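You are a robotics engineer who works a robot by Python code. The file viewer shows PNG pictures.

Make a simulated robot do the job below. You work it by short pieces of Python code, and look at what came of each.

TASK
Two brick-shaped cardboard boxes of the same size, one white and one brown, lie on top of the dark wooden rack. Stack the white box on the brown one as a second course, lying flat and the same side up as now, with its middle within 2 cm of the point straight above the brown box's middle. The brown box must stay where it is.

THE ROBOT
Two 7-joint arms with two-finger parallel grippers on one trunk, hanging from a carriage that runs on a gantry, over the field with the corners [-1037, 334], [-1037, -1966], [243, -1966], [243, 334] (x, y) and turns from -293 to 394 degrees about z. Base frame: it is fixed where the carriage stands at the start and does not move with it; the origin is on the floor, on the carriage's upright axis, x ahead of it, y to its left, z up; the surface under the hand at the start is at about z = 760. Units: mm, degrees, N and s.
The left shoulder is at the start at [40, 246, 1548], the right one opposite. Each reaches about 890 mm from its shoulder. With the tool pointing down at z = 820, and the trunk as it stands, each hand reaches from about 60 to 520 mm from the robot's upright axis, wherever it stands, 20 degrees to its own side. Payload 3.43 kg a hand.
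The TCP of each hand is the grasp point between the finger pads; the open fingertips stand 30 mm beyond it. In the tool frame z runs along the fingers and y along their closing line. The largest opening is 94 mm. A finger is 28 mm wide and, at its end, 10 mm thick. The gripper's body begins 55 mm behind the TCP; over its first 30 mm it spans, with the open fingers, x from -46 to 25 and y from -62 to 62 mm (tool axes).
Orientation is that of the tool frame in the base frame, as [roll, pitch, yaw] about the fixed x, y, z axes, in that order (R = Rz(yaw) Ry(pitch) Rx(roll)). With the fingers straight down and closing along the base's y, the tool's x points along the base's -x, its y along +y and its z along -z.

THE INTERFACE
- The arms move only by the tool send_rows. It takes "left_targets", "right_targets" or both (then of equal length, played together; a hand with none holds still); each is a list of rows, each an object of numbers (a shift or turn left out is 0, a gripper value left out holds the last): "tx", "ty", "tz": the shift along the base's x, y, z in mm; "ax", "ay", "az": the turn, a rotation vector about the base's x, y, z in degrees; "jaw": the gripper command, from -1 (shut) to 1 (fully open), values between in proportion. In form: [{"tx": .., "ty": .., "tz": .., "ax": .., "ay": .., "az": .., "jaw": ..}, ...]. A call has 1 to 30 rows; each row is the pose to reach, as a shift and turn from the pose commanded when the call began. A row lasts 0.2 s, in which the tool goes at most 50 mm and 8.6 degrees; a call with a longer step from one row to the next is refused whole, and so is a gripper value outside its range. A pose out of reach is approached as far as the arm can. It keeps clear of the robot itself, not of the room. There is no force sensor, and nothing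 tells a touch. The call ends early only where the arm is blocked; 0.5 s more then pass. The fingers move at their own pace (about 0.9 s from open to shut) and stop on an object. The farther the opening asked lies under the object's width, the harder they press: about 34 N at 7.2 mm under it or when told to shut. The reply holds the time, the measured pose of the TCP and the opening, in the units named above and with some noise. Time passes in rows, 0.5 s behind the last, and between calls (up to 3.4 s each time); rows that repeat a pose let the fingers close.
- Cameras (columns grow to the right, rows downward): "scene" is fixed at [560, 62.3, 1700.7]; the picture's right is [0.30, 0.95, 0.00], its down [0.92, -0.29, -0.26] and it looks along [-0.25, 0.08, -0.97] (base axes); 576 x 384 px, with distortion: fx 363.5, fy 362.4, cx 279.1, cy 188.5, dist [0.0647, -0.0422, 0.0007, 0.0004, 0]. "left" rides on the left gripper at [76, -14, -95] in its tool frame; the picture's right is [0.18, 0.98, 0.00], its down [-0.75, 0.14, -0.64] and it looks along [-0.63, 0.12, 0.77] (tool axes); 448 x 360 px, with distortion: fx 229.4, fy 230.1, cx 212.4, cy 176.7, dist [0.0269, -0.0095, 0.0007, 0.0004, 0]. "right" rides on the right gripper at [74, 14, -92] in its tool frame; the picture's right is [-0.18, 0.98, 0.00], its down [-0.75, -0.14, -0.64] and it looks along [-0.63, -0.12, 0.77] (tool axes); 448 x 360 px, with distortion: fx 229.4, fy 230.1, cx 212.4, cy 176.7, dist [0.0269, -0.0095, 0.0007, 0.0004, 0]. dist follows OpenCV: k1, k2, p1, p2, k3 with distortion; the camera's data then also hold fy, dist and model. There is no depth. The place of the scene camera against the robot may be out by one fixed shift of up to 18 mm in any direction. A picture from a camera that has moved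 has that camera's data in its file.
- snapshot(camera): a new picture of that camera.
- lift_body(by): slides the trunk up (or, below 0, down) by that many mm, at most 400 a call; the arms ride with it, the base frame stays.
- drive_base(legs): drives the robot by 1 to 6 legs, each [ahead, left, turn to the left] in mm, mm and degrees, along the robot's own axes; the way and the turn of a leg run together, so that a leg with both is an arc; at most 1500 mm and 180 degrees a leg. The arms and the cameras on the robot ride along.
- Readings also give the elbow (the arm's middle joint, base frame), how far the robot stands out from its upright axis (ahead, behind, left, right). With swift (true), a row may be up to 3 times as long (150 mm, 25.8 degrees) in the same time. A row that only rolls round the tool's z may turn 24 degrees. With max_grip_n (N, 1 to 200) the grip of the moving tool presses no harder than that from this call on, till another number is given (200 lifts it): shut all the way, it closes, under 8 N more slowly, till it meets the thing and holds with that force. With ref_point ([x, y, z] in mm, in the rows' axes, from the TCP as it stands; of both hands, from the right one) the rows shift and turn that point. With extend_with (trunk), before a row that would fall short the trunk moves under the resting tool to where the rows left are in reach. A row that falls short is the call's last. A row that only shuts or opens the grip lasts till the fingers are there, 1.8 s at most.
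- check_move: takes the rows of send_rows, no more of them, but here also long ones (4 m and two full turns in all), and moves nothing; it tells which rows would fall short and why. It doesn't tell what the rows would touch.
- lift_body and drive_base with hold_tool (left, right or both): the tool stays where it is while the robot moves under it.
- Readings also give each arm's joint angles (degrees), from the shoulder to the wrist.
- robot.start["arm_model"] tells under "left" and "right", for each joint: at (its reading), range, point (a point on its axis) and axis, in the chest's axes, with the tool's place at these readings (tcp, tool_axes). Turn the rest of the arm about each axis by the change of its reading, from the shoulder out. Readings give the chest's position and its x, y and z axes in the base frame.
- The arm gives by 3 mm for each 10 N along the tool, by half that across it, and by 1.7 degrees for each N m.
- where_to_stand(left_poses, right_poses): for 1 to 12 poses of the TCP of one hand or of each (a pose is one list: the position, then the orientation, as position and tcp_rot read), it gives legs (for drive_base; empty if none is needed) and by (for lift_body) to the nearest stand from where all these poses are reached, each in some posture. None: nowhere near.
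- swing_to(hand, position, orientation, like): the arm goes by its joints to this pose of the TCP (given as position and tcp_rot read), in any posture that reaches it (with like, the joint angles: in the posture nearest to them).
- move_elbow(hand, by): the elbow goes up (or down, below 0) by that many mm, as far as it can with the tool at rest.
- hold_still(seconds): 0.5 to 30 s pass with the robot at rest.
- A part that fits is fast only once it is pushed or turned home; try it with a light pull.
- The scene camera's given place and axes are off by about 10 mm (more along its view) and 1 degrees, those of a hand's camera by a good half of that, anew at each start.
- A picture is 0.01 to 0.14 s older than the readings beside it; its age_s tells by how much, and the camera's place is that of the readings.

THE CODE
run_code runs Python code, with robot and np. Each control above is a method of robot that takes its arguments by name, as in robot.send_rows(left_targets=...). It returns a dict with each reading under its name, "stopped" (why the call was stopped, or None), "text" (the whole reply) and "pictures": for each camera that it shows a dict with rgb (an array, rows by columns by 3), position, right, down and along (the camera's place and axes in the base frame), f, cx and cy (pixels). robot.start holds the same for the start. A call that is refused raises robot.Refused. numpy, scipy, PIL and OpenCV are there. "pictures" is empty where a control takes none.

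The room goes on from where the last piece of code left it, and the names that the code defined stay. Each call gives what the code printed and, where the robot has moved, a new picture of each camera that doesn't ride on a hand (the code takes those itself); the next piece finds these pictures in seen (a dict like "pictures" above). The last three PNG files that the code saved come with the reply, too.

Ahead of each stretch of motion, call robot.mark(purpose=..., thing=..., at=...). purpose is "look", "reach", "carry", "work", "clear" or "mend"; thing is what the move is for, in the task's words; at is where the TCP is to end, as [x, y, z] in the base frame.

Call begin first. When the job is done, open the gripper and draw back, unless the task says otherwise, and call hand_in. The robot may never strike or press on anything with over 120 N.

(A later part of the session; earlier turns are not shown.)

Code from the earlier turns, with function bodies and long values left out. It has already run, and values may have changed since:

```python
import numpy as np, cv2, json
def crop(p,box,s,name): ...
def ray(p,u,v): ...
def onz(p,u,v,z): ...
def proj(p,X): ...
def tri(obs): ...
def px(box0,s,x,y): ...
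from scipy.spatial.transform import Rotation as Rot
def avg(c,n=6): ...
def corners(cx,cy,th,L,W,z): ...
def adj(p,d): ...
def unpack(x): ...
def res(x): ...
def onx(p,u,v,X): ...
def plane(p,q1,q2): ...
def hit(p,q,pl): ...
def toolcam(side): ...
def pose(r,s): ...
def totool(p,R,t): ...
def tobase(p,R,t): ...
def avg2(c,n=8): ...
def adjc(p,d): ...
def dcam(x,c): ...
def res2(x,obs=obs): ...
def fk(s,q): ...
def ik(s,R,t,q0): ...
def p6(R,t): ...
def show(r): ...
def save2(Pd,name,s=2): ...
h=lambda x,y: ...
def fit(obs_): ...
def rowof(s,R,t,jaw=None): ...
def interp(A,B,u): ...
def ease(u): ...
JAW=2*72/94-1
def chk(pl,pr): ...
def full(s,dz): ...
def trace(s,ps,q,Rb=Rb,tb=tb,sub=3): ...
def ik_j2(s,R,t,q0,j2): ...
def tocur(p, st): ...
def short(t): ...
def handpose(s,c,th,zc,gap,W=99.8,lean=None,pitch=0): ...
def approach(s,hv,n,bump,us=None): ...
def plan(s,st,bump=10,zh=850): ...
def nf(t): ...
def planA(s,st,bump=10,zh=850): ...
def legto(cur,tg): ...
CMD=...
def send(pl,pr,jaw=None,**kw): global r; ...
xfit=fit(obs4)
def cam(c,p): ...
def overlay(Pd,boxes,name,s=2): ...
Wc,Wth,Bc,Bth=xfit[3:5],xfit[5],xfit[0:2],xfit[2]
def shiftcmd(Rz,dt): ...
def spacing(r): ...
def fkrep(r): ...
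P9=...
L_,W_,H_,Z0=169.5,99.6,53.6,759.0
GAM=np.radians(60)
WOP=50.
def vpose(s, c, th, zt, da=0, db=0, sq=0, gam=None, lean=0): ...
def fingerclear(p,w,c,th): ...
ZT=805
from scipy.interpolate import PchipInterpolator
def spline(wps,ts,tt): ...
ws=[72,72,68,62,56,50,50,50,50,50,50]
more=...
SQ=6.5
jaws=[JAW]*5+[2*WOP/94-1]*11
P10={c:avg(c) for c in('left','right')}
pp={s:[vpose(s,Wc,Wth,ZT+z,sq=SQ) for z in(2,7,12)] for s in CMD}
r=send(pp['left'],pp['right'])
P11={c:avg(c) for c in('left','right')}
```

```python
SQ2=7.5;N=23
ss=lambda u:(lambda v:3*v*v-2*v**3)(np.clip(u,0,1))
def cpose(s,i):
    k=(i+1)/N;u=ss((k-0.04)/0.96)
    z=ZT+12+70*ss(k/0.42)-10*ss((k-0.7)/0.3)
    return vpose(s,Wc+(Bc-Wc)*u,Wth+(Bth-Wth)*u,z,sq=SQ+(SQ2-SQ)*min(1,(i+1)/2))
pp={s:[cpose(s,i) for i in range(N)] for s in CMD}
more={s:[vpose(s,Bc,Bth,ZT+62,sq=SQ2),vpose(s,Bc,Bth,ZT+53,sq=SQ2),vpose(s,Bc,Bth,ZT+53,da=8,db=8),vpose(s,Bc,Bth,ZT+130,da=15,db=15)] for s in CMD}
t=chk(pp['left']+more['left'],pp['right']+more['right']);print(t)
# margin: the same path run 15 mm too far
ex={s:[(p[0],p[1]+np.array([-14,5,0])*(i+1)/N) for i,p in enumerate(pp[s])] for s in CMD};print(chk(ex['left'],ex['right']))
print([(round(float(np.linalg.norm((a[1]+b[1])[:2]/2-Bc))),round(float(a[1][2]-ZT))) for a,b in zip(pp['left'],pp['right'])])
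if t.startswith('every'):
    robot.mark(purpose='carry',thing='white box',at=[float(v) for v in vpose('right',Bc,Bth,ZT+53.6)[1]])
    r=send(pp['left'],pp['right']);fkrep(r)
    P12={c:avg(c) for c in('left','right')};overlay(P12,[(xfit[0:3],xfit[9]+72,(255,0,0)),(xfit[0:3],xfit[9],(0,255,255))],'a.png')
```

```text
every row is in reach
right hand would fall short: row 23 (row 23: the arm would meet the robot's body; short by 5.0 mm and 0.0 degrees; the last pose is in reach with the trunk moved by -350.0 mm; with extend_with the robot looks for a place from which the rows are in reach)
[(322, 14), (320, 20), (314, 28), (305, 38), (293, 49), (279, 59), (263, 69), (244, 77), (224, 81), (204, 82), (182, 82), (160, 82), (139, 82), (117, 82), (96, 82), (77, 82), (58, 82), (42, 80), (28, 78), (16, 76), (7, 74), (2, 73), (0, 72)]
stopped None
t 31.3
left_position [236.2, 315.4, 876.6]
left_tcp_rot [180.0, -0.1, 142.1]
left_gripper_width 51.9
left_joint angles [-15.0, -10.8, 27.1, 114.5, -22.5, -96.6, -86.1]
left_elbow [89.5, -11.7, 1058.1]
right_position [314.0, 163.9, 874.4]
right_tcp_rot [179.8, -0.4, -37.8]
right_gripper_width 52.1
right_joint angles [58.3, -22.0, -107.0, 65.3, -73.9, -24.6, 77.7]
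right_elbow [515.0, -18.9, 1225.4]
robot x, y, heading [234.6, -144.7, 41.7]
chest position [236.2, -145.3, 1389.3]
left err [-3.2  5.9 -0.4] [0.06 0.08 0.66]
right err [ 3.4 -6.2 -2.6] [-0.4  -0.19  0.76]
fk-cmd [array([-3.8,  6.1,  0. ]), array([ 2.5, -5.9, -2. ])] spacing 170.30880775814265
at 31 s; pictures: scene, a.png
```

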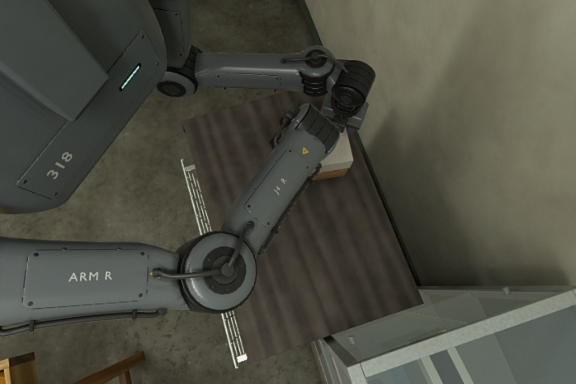

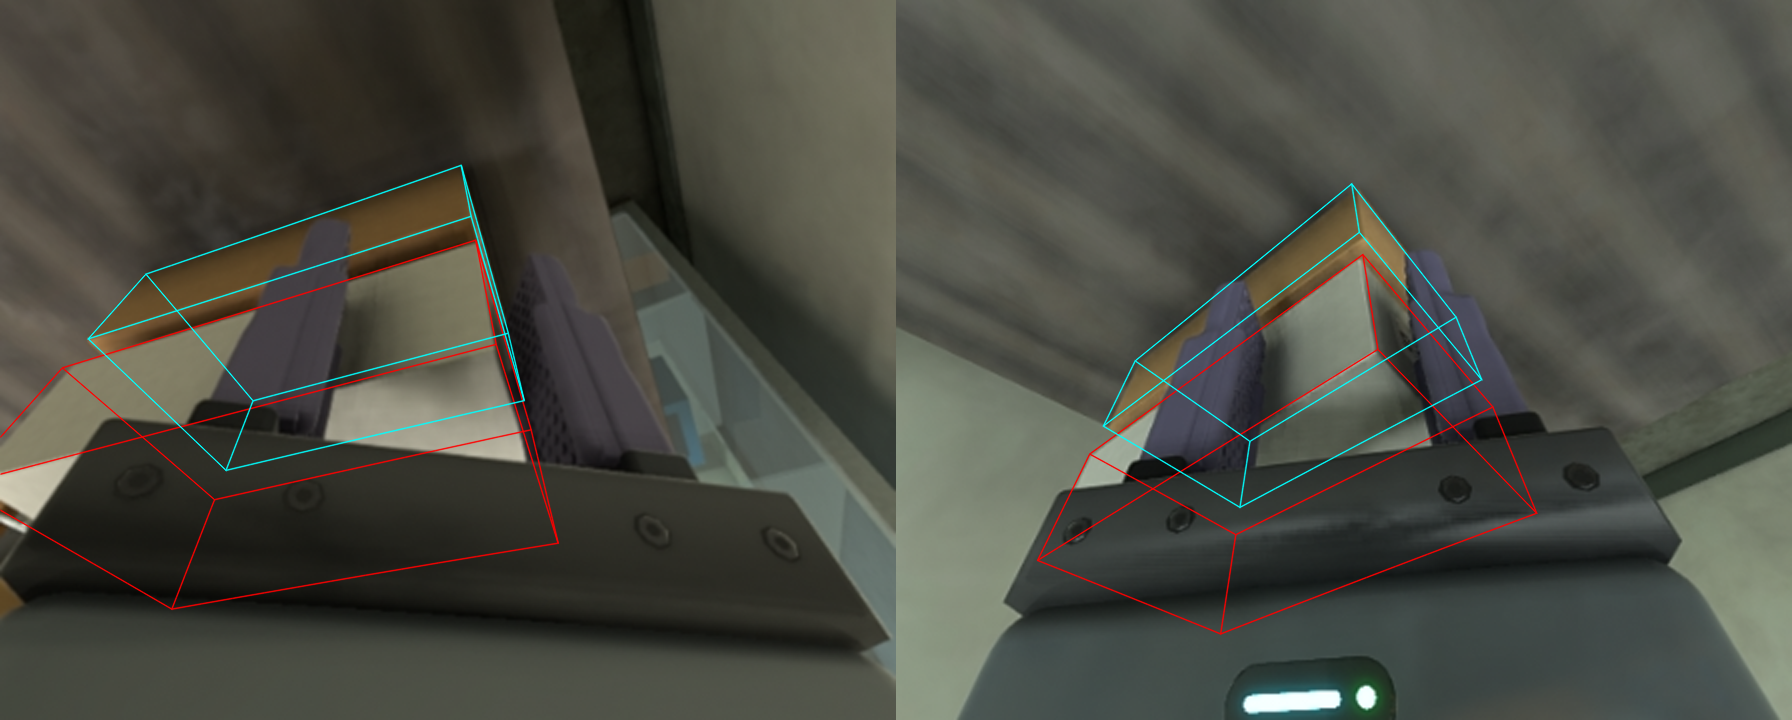

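```python
pp={s:[vpose(s,Bc,Bth,ZT+z,sq=SQ2) for z in(69,63.5,58.5,55,53)] for s in CMD}
more={s:[vpose(s,Bc,Bth,ZT+53,sq=0),vpose(s,Bc,Bth,ZT+53,da=8,db=7),vpose(s,Bc,Bth,ZT+90,da=14,db=12),vpose(s,Bc,Bth,ZT+150,da=18,db=15)] for s in CMD}
t=chk(pp['left'],pp['right']);print(t);print(chk(pp['left']+more['left'],pp['right']+more['right']))
if t.startswith('every'):
    robot.mark(purpose='carry',thing='white box',at=[float(v) for v in pp['right'][-1][1]])
    r=send(pp['left'],pp['right']);fkrep(r)
    P13={c:avg(c) for c in('left','right')};overlay(P13,[(xfit[0:3],xfit[9]+53.6,(255,0,0)),(xfit[0:3],xfit[9],(0,255,255))],'a.png');save2(P13,'b.png')
```

```text
every row is in reach
every row is in reach
stopped None
t 32.6
left_position [237.9, 317.0, 859.6]
left_tcp_rot [-179.9, -0.1, 141.8]
left_gripper_width 51.8
left_joint angles [-15.4, -9.3, 26.1, 111.5, -22.4, -94.0, -84.9]
left_elbow [84.9, -6.5, 1057.0]
right_position [314.9, 165.2, 858.7]
right_tcp_rot [179.6, -0.3, -37.9]
right_gripper_width 52.0
right_joint angles [56.8, -22.5, -108.3, 62.2, -71.6, -24.4, 75.3]
right_elbow [510.5, -19.0, 1213.9]
robot x, y, heading [234.6, -144.7, 41.7]
chest position [236.4, -145.0, 1389.4]
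left err [-1.5  7.5  1.6] [-0.02  0.14  0.36]
right err [ 4.3 -4.9  0.7] [-0.5   0.01  0.66]
fk-cmd [array([-3.7,  6.5,  1.4]), array([ 2.5, -4.8,  1.1])] spacing 170.21233797818536
at 33 s; pictures: scene, a.png, b.png
```

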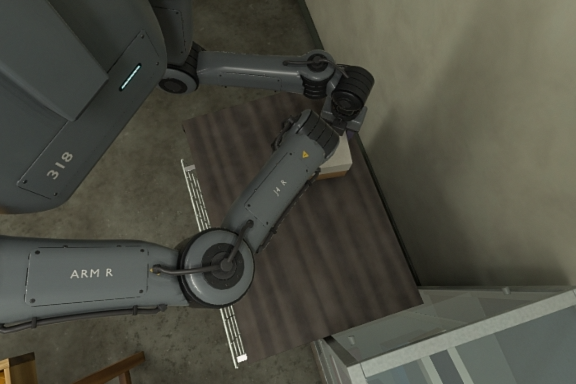

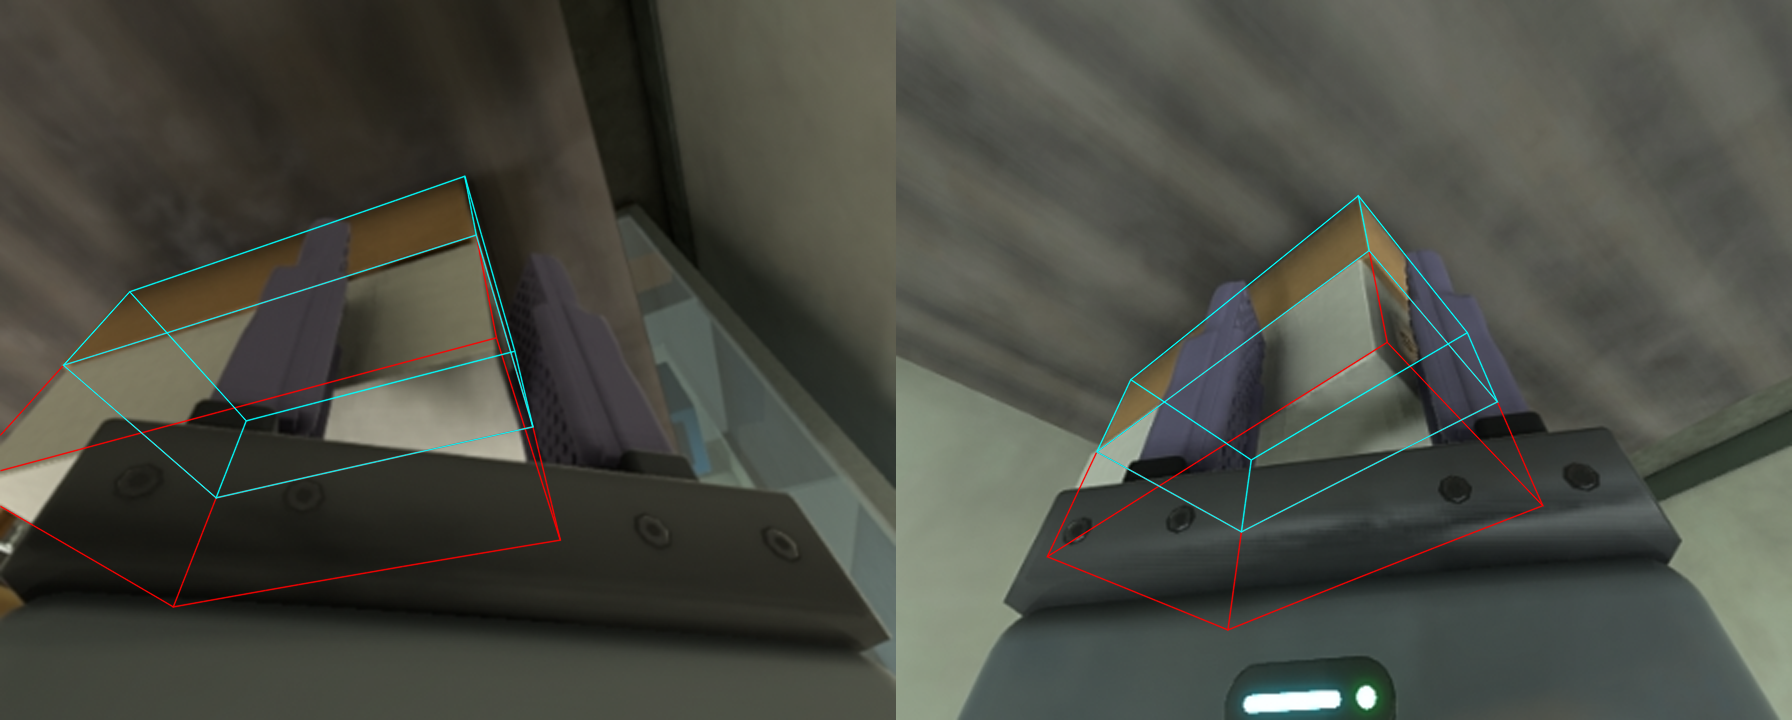

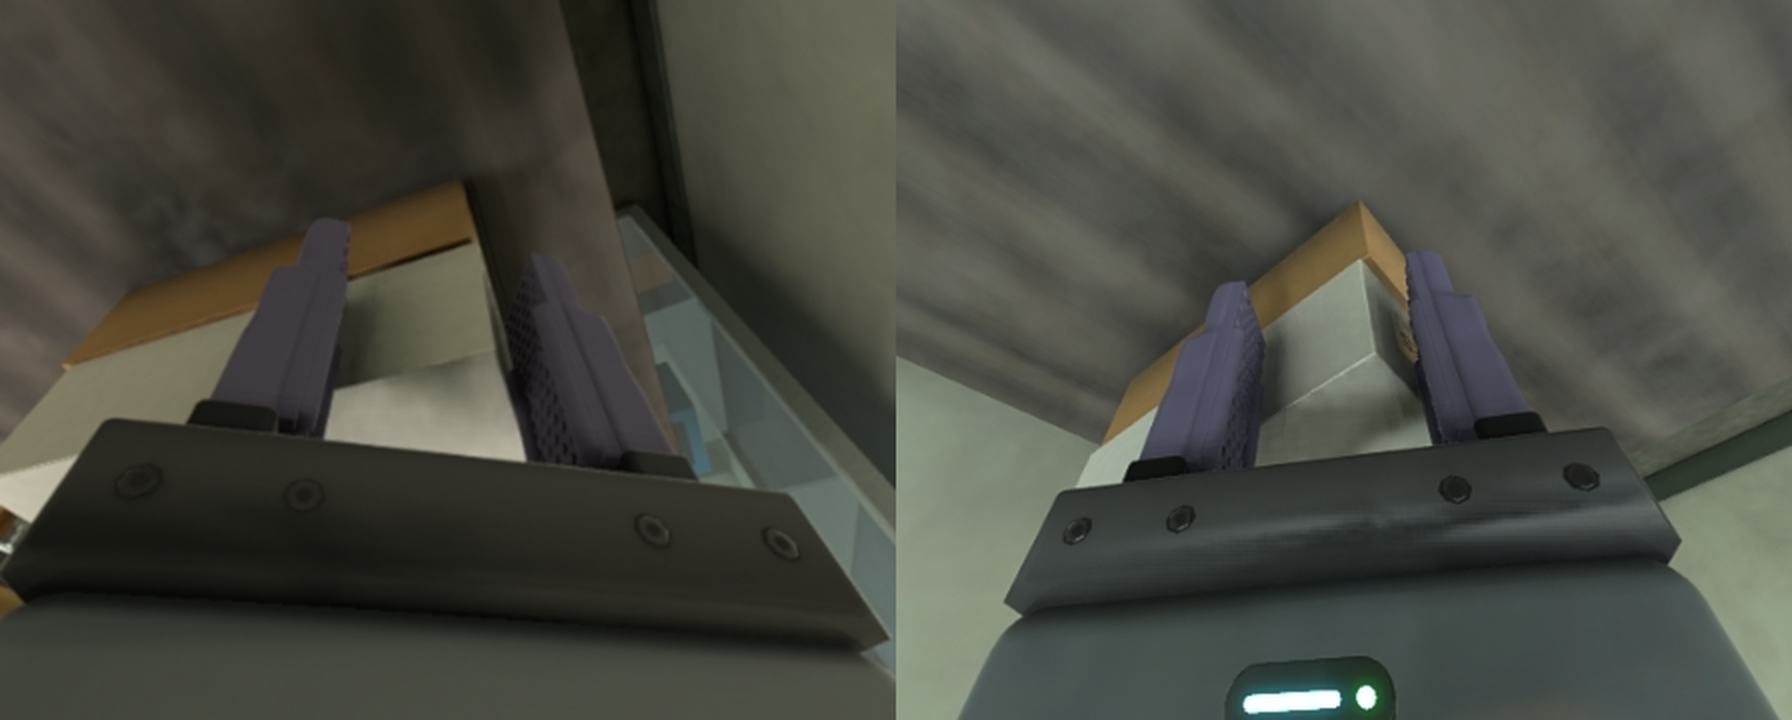

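```python
pp={}
for s in CMD:
    z0=ZT+(51 if s=='left' else 52.5)
    ps=[vpose(s,Bc,Bth,z0,sq=6),vpose(s,Bc,Bth,z0,sq=2),vpose(s,Bc,Bth,z0,da=2,db=1.5),vpose(s,Bc,Bth,z0+2,da=8,db=7)]
    w=vpose(s,Bc,Bth,ZT+100,da=16,db=20)
    e=vpose(s,Bc,Bth,ZT+160,da=22,db=35) if s=='left' else vpose(s,Bc,Bth,ZT+160,da=20,db=85)
    ps+=spline([ps[-1],w,e],[0,3,7],np.arange(1,8))
    pp[s]=ps
jaws=[2*WOP/94-1]*2+[1.0]*9
for s in CMD: print(s,pp[s][-1][1].round(0),[round(float(fingerclear(p,50,Bc,Bth))) for p in pp[s]],[round(float(fingerclear(p,94,Bc,Bth))) for p in pp[s]])
t=chk(pp['left'],pp['right']);print(t)
if t.startswith('every'):
    robot.mark(purpose='clear',thing='white box',at=[float(v) for v in pp['right'][-1][1]])
    r=robot.send_rows(left_targets=[rowof('left',*p,jaw=j) for p,j in zip(pp['left'],jaws)],right_targets=[rowof('right',*p,jaw=j) for p,j in zip(pp['right'],jaws)])
    for s in CMD: CMD[s]=pp[s][-1]
    show(r)
    P14={c:avg(c) for c in('left','right')};overlay(P14,[(xfit[0:3],xfit[9]+53.6,(255,0,0)),(xfit[0:3],xfit[9],(0,255,255))],'a.png');save2(P14,'b.png')
```

```text
left [205. 343. 965.] [-5, -2, 2, 7, 11, 14, 16, 18, 20, 22, 24] [8, 10, 13, 18, 23, 27, 31, 35, 39, 40, 41]
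right [395. 131. 965.] [-5, -2, 2, 7, 9, 14, 16, 19, 27, 43, 62] [8, 10, 13, 18, 20, 25, 31, 37, 39, 47, 63]
every row is in reach
stopped None
t 35.3
left_position [207.1, 346.0, 965.5]
left_tcp_rot [-179.9, 0.1, 141.4]
left_gripper_width 94.0
left_joint angles [-8.5, -11.8, 33.8, 125.0, -13.1, -112.0, -103.3]
left_elbow [119.5, 8.8, 1051.8]
right_position [393.9, 131.6, 966.0]
right_tcp_rot [-180.0, 0.0, -38.6]
right_gripper_width 94.0
right_joint angles [79.0, -9.0, -108.6, 93.5, -73.7, -11.8, 92.8]
right_elbow [616.4, -23.3, 1314.5]
robot x, y, heading [234.6, -144.7, 41.7]
chest position [236.1, -145.2, 1388.9]
at 35 s; pictures: scene, a.png, b.png
```

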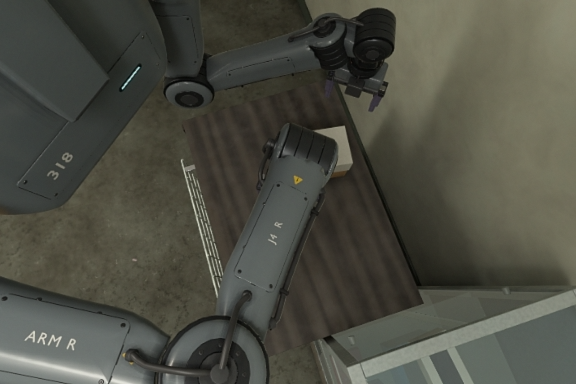

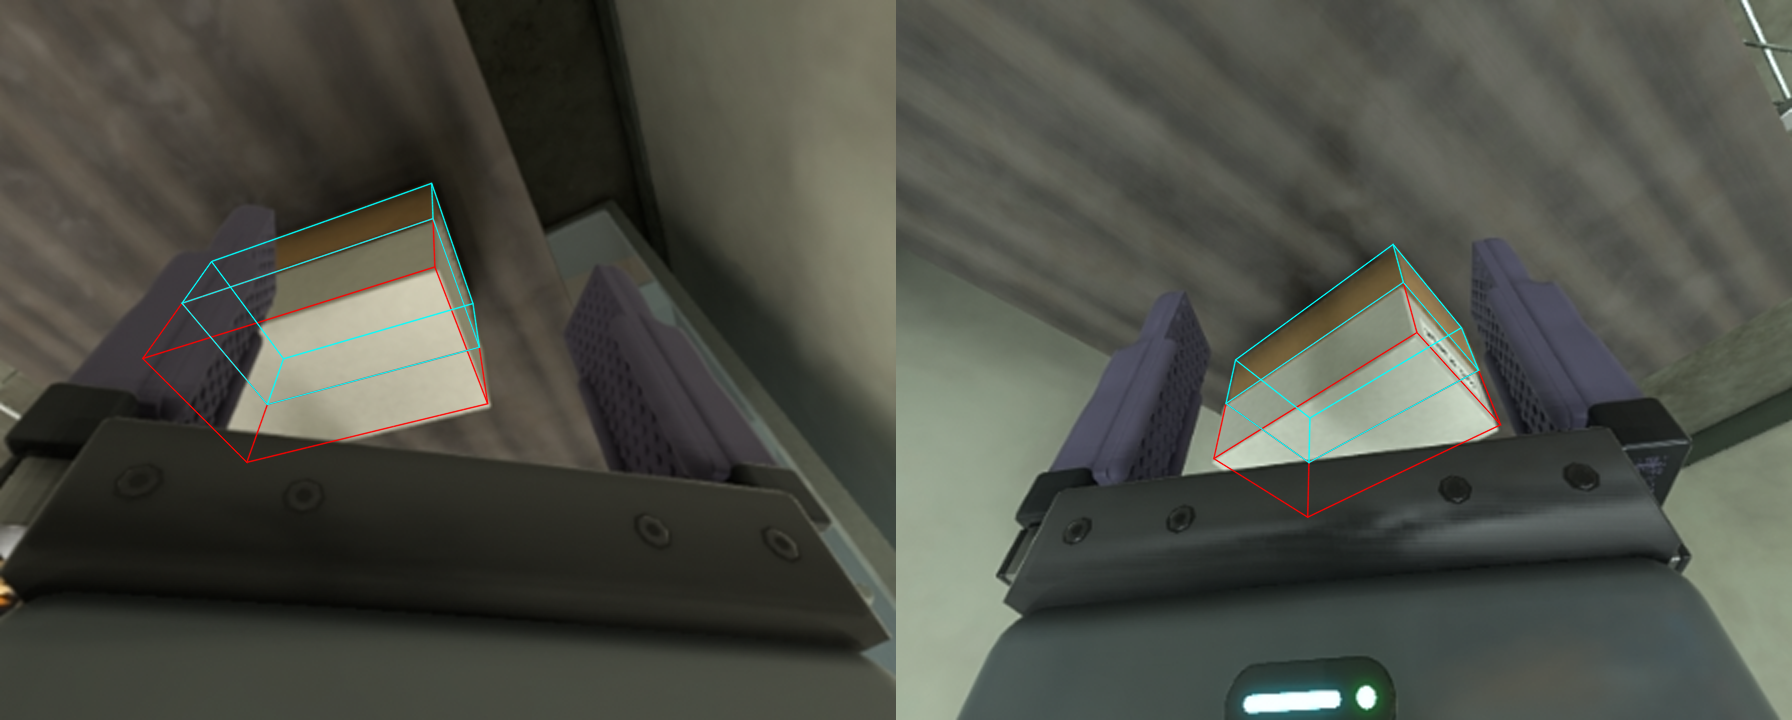

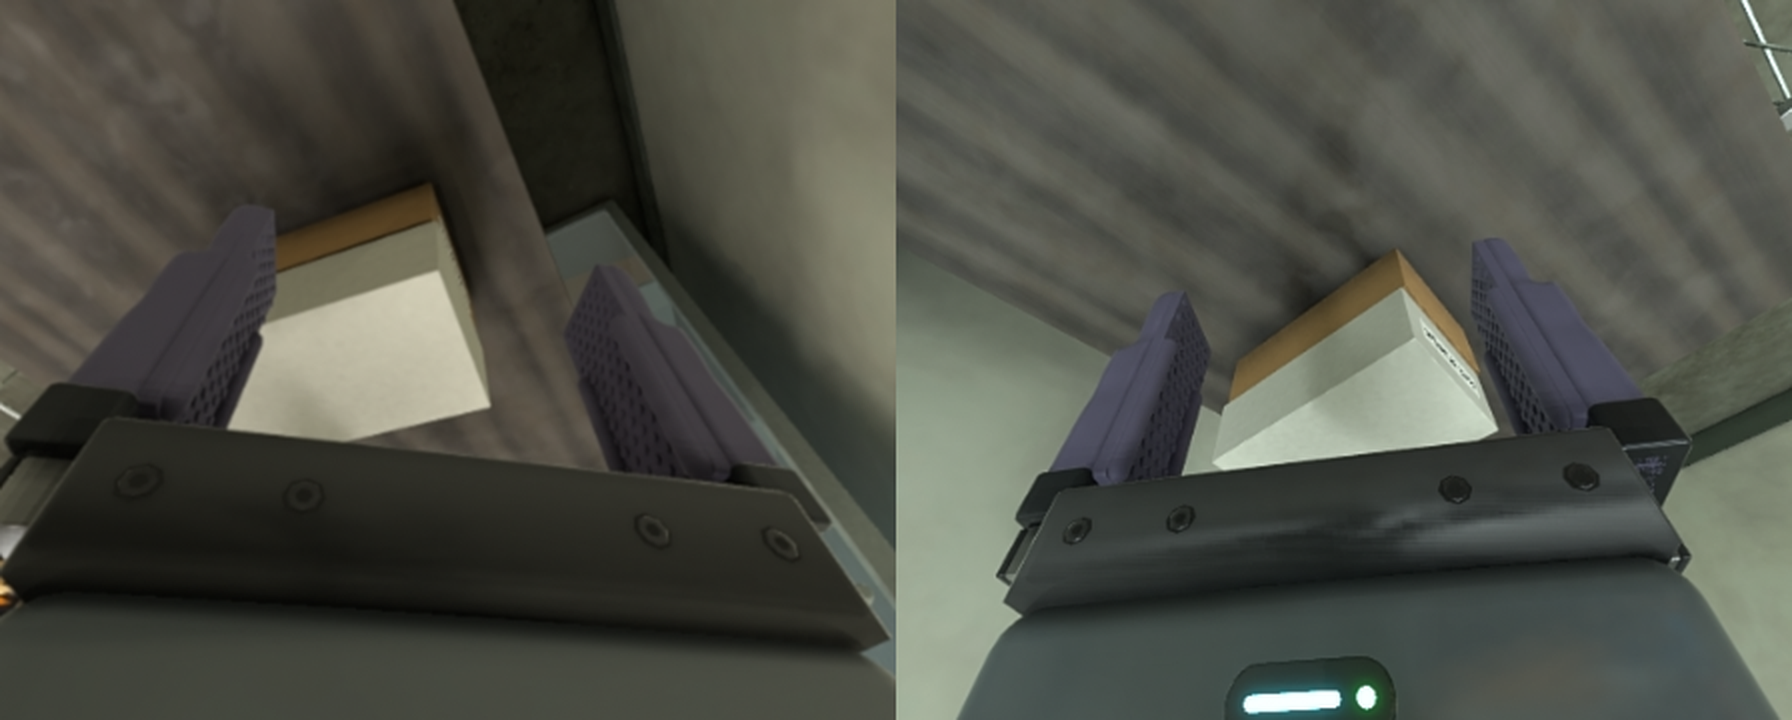

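Request:
hand_in()

```text
Handed in.
```

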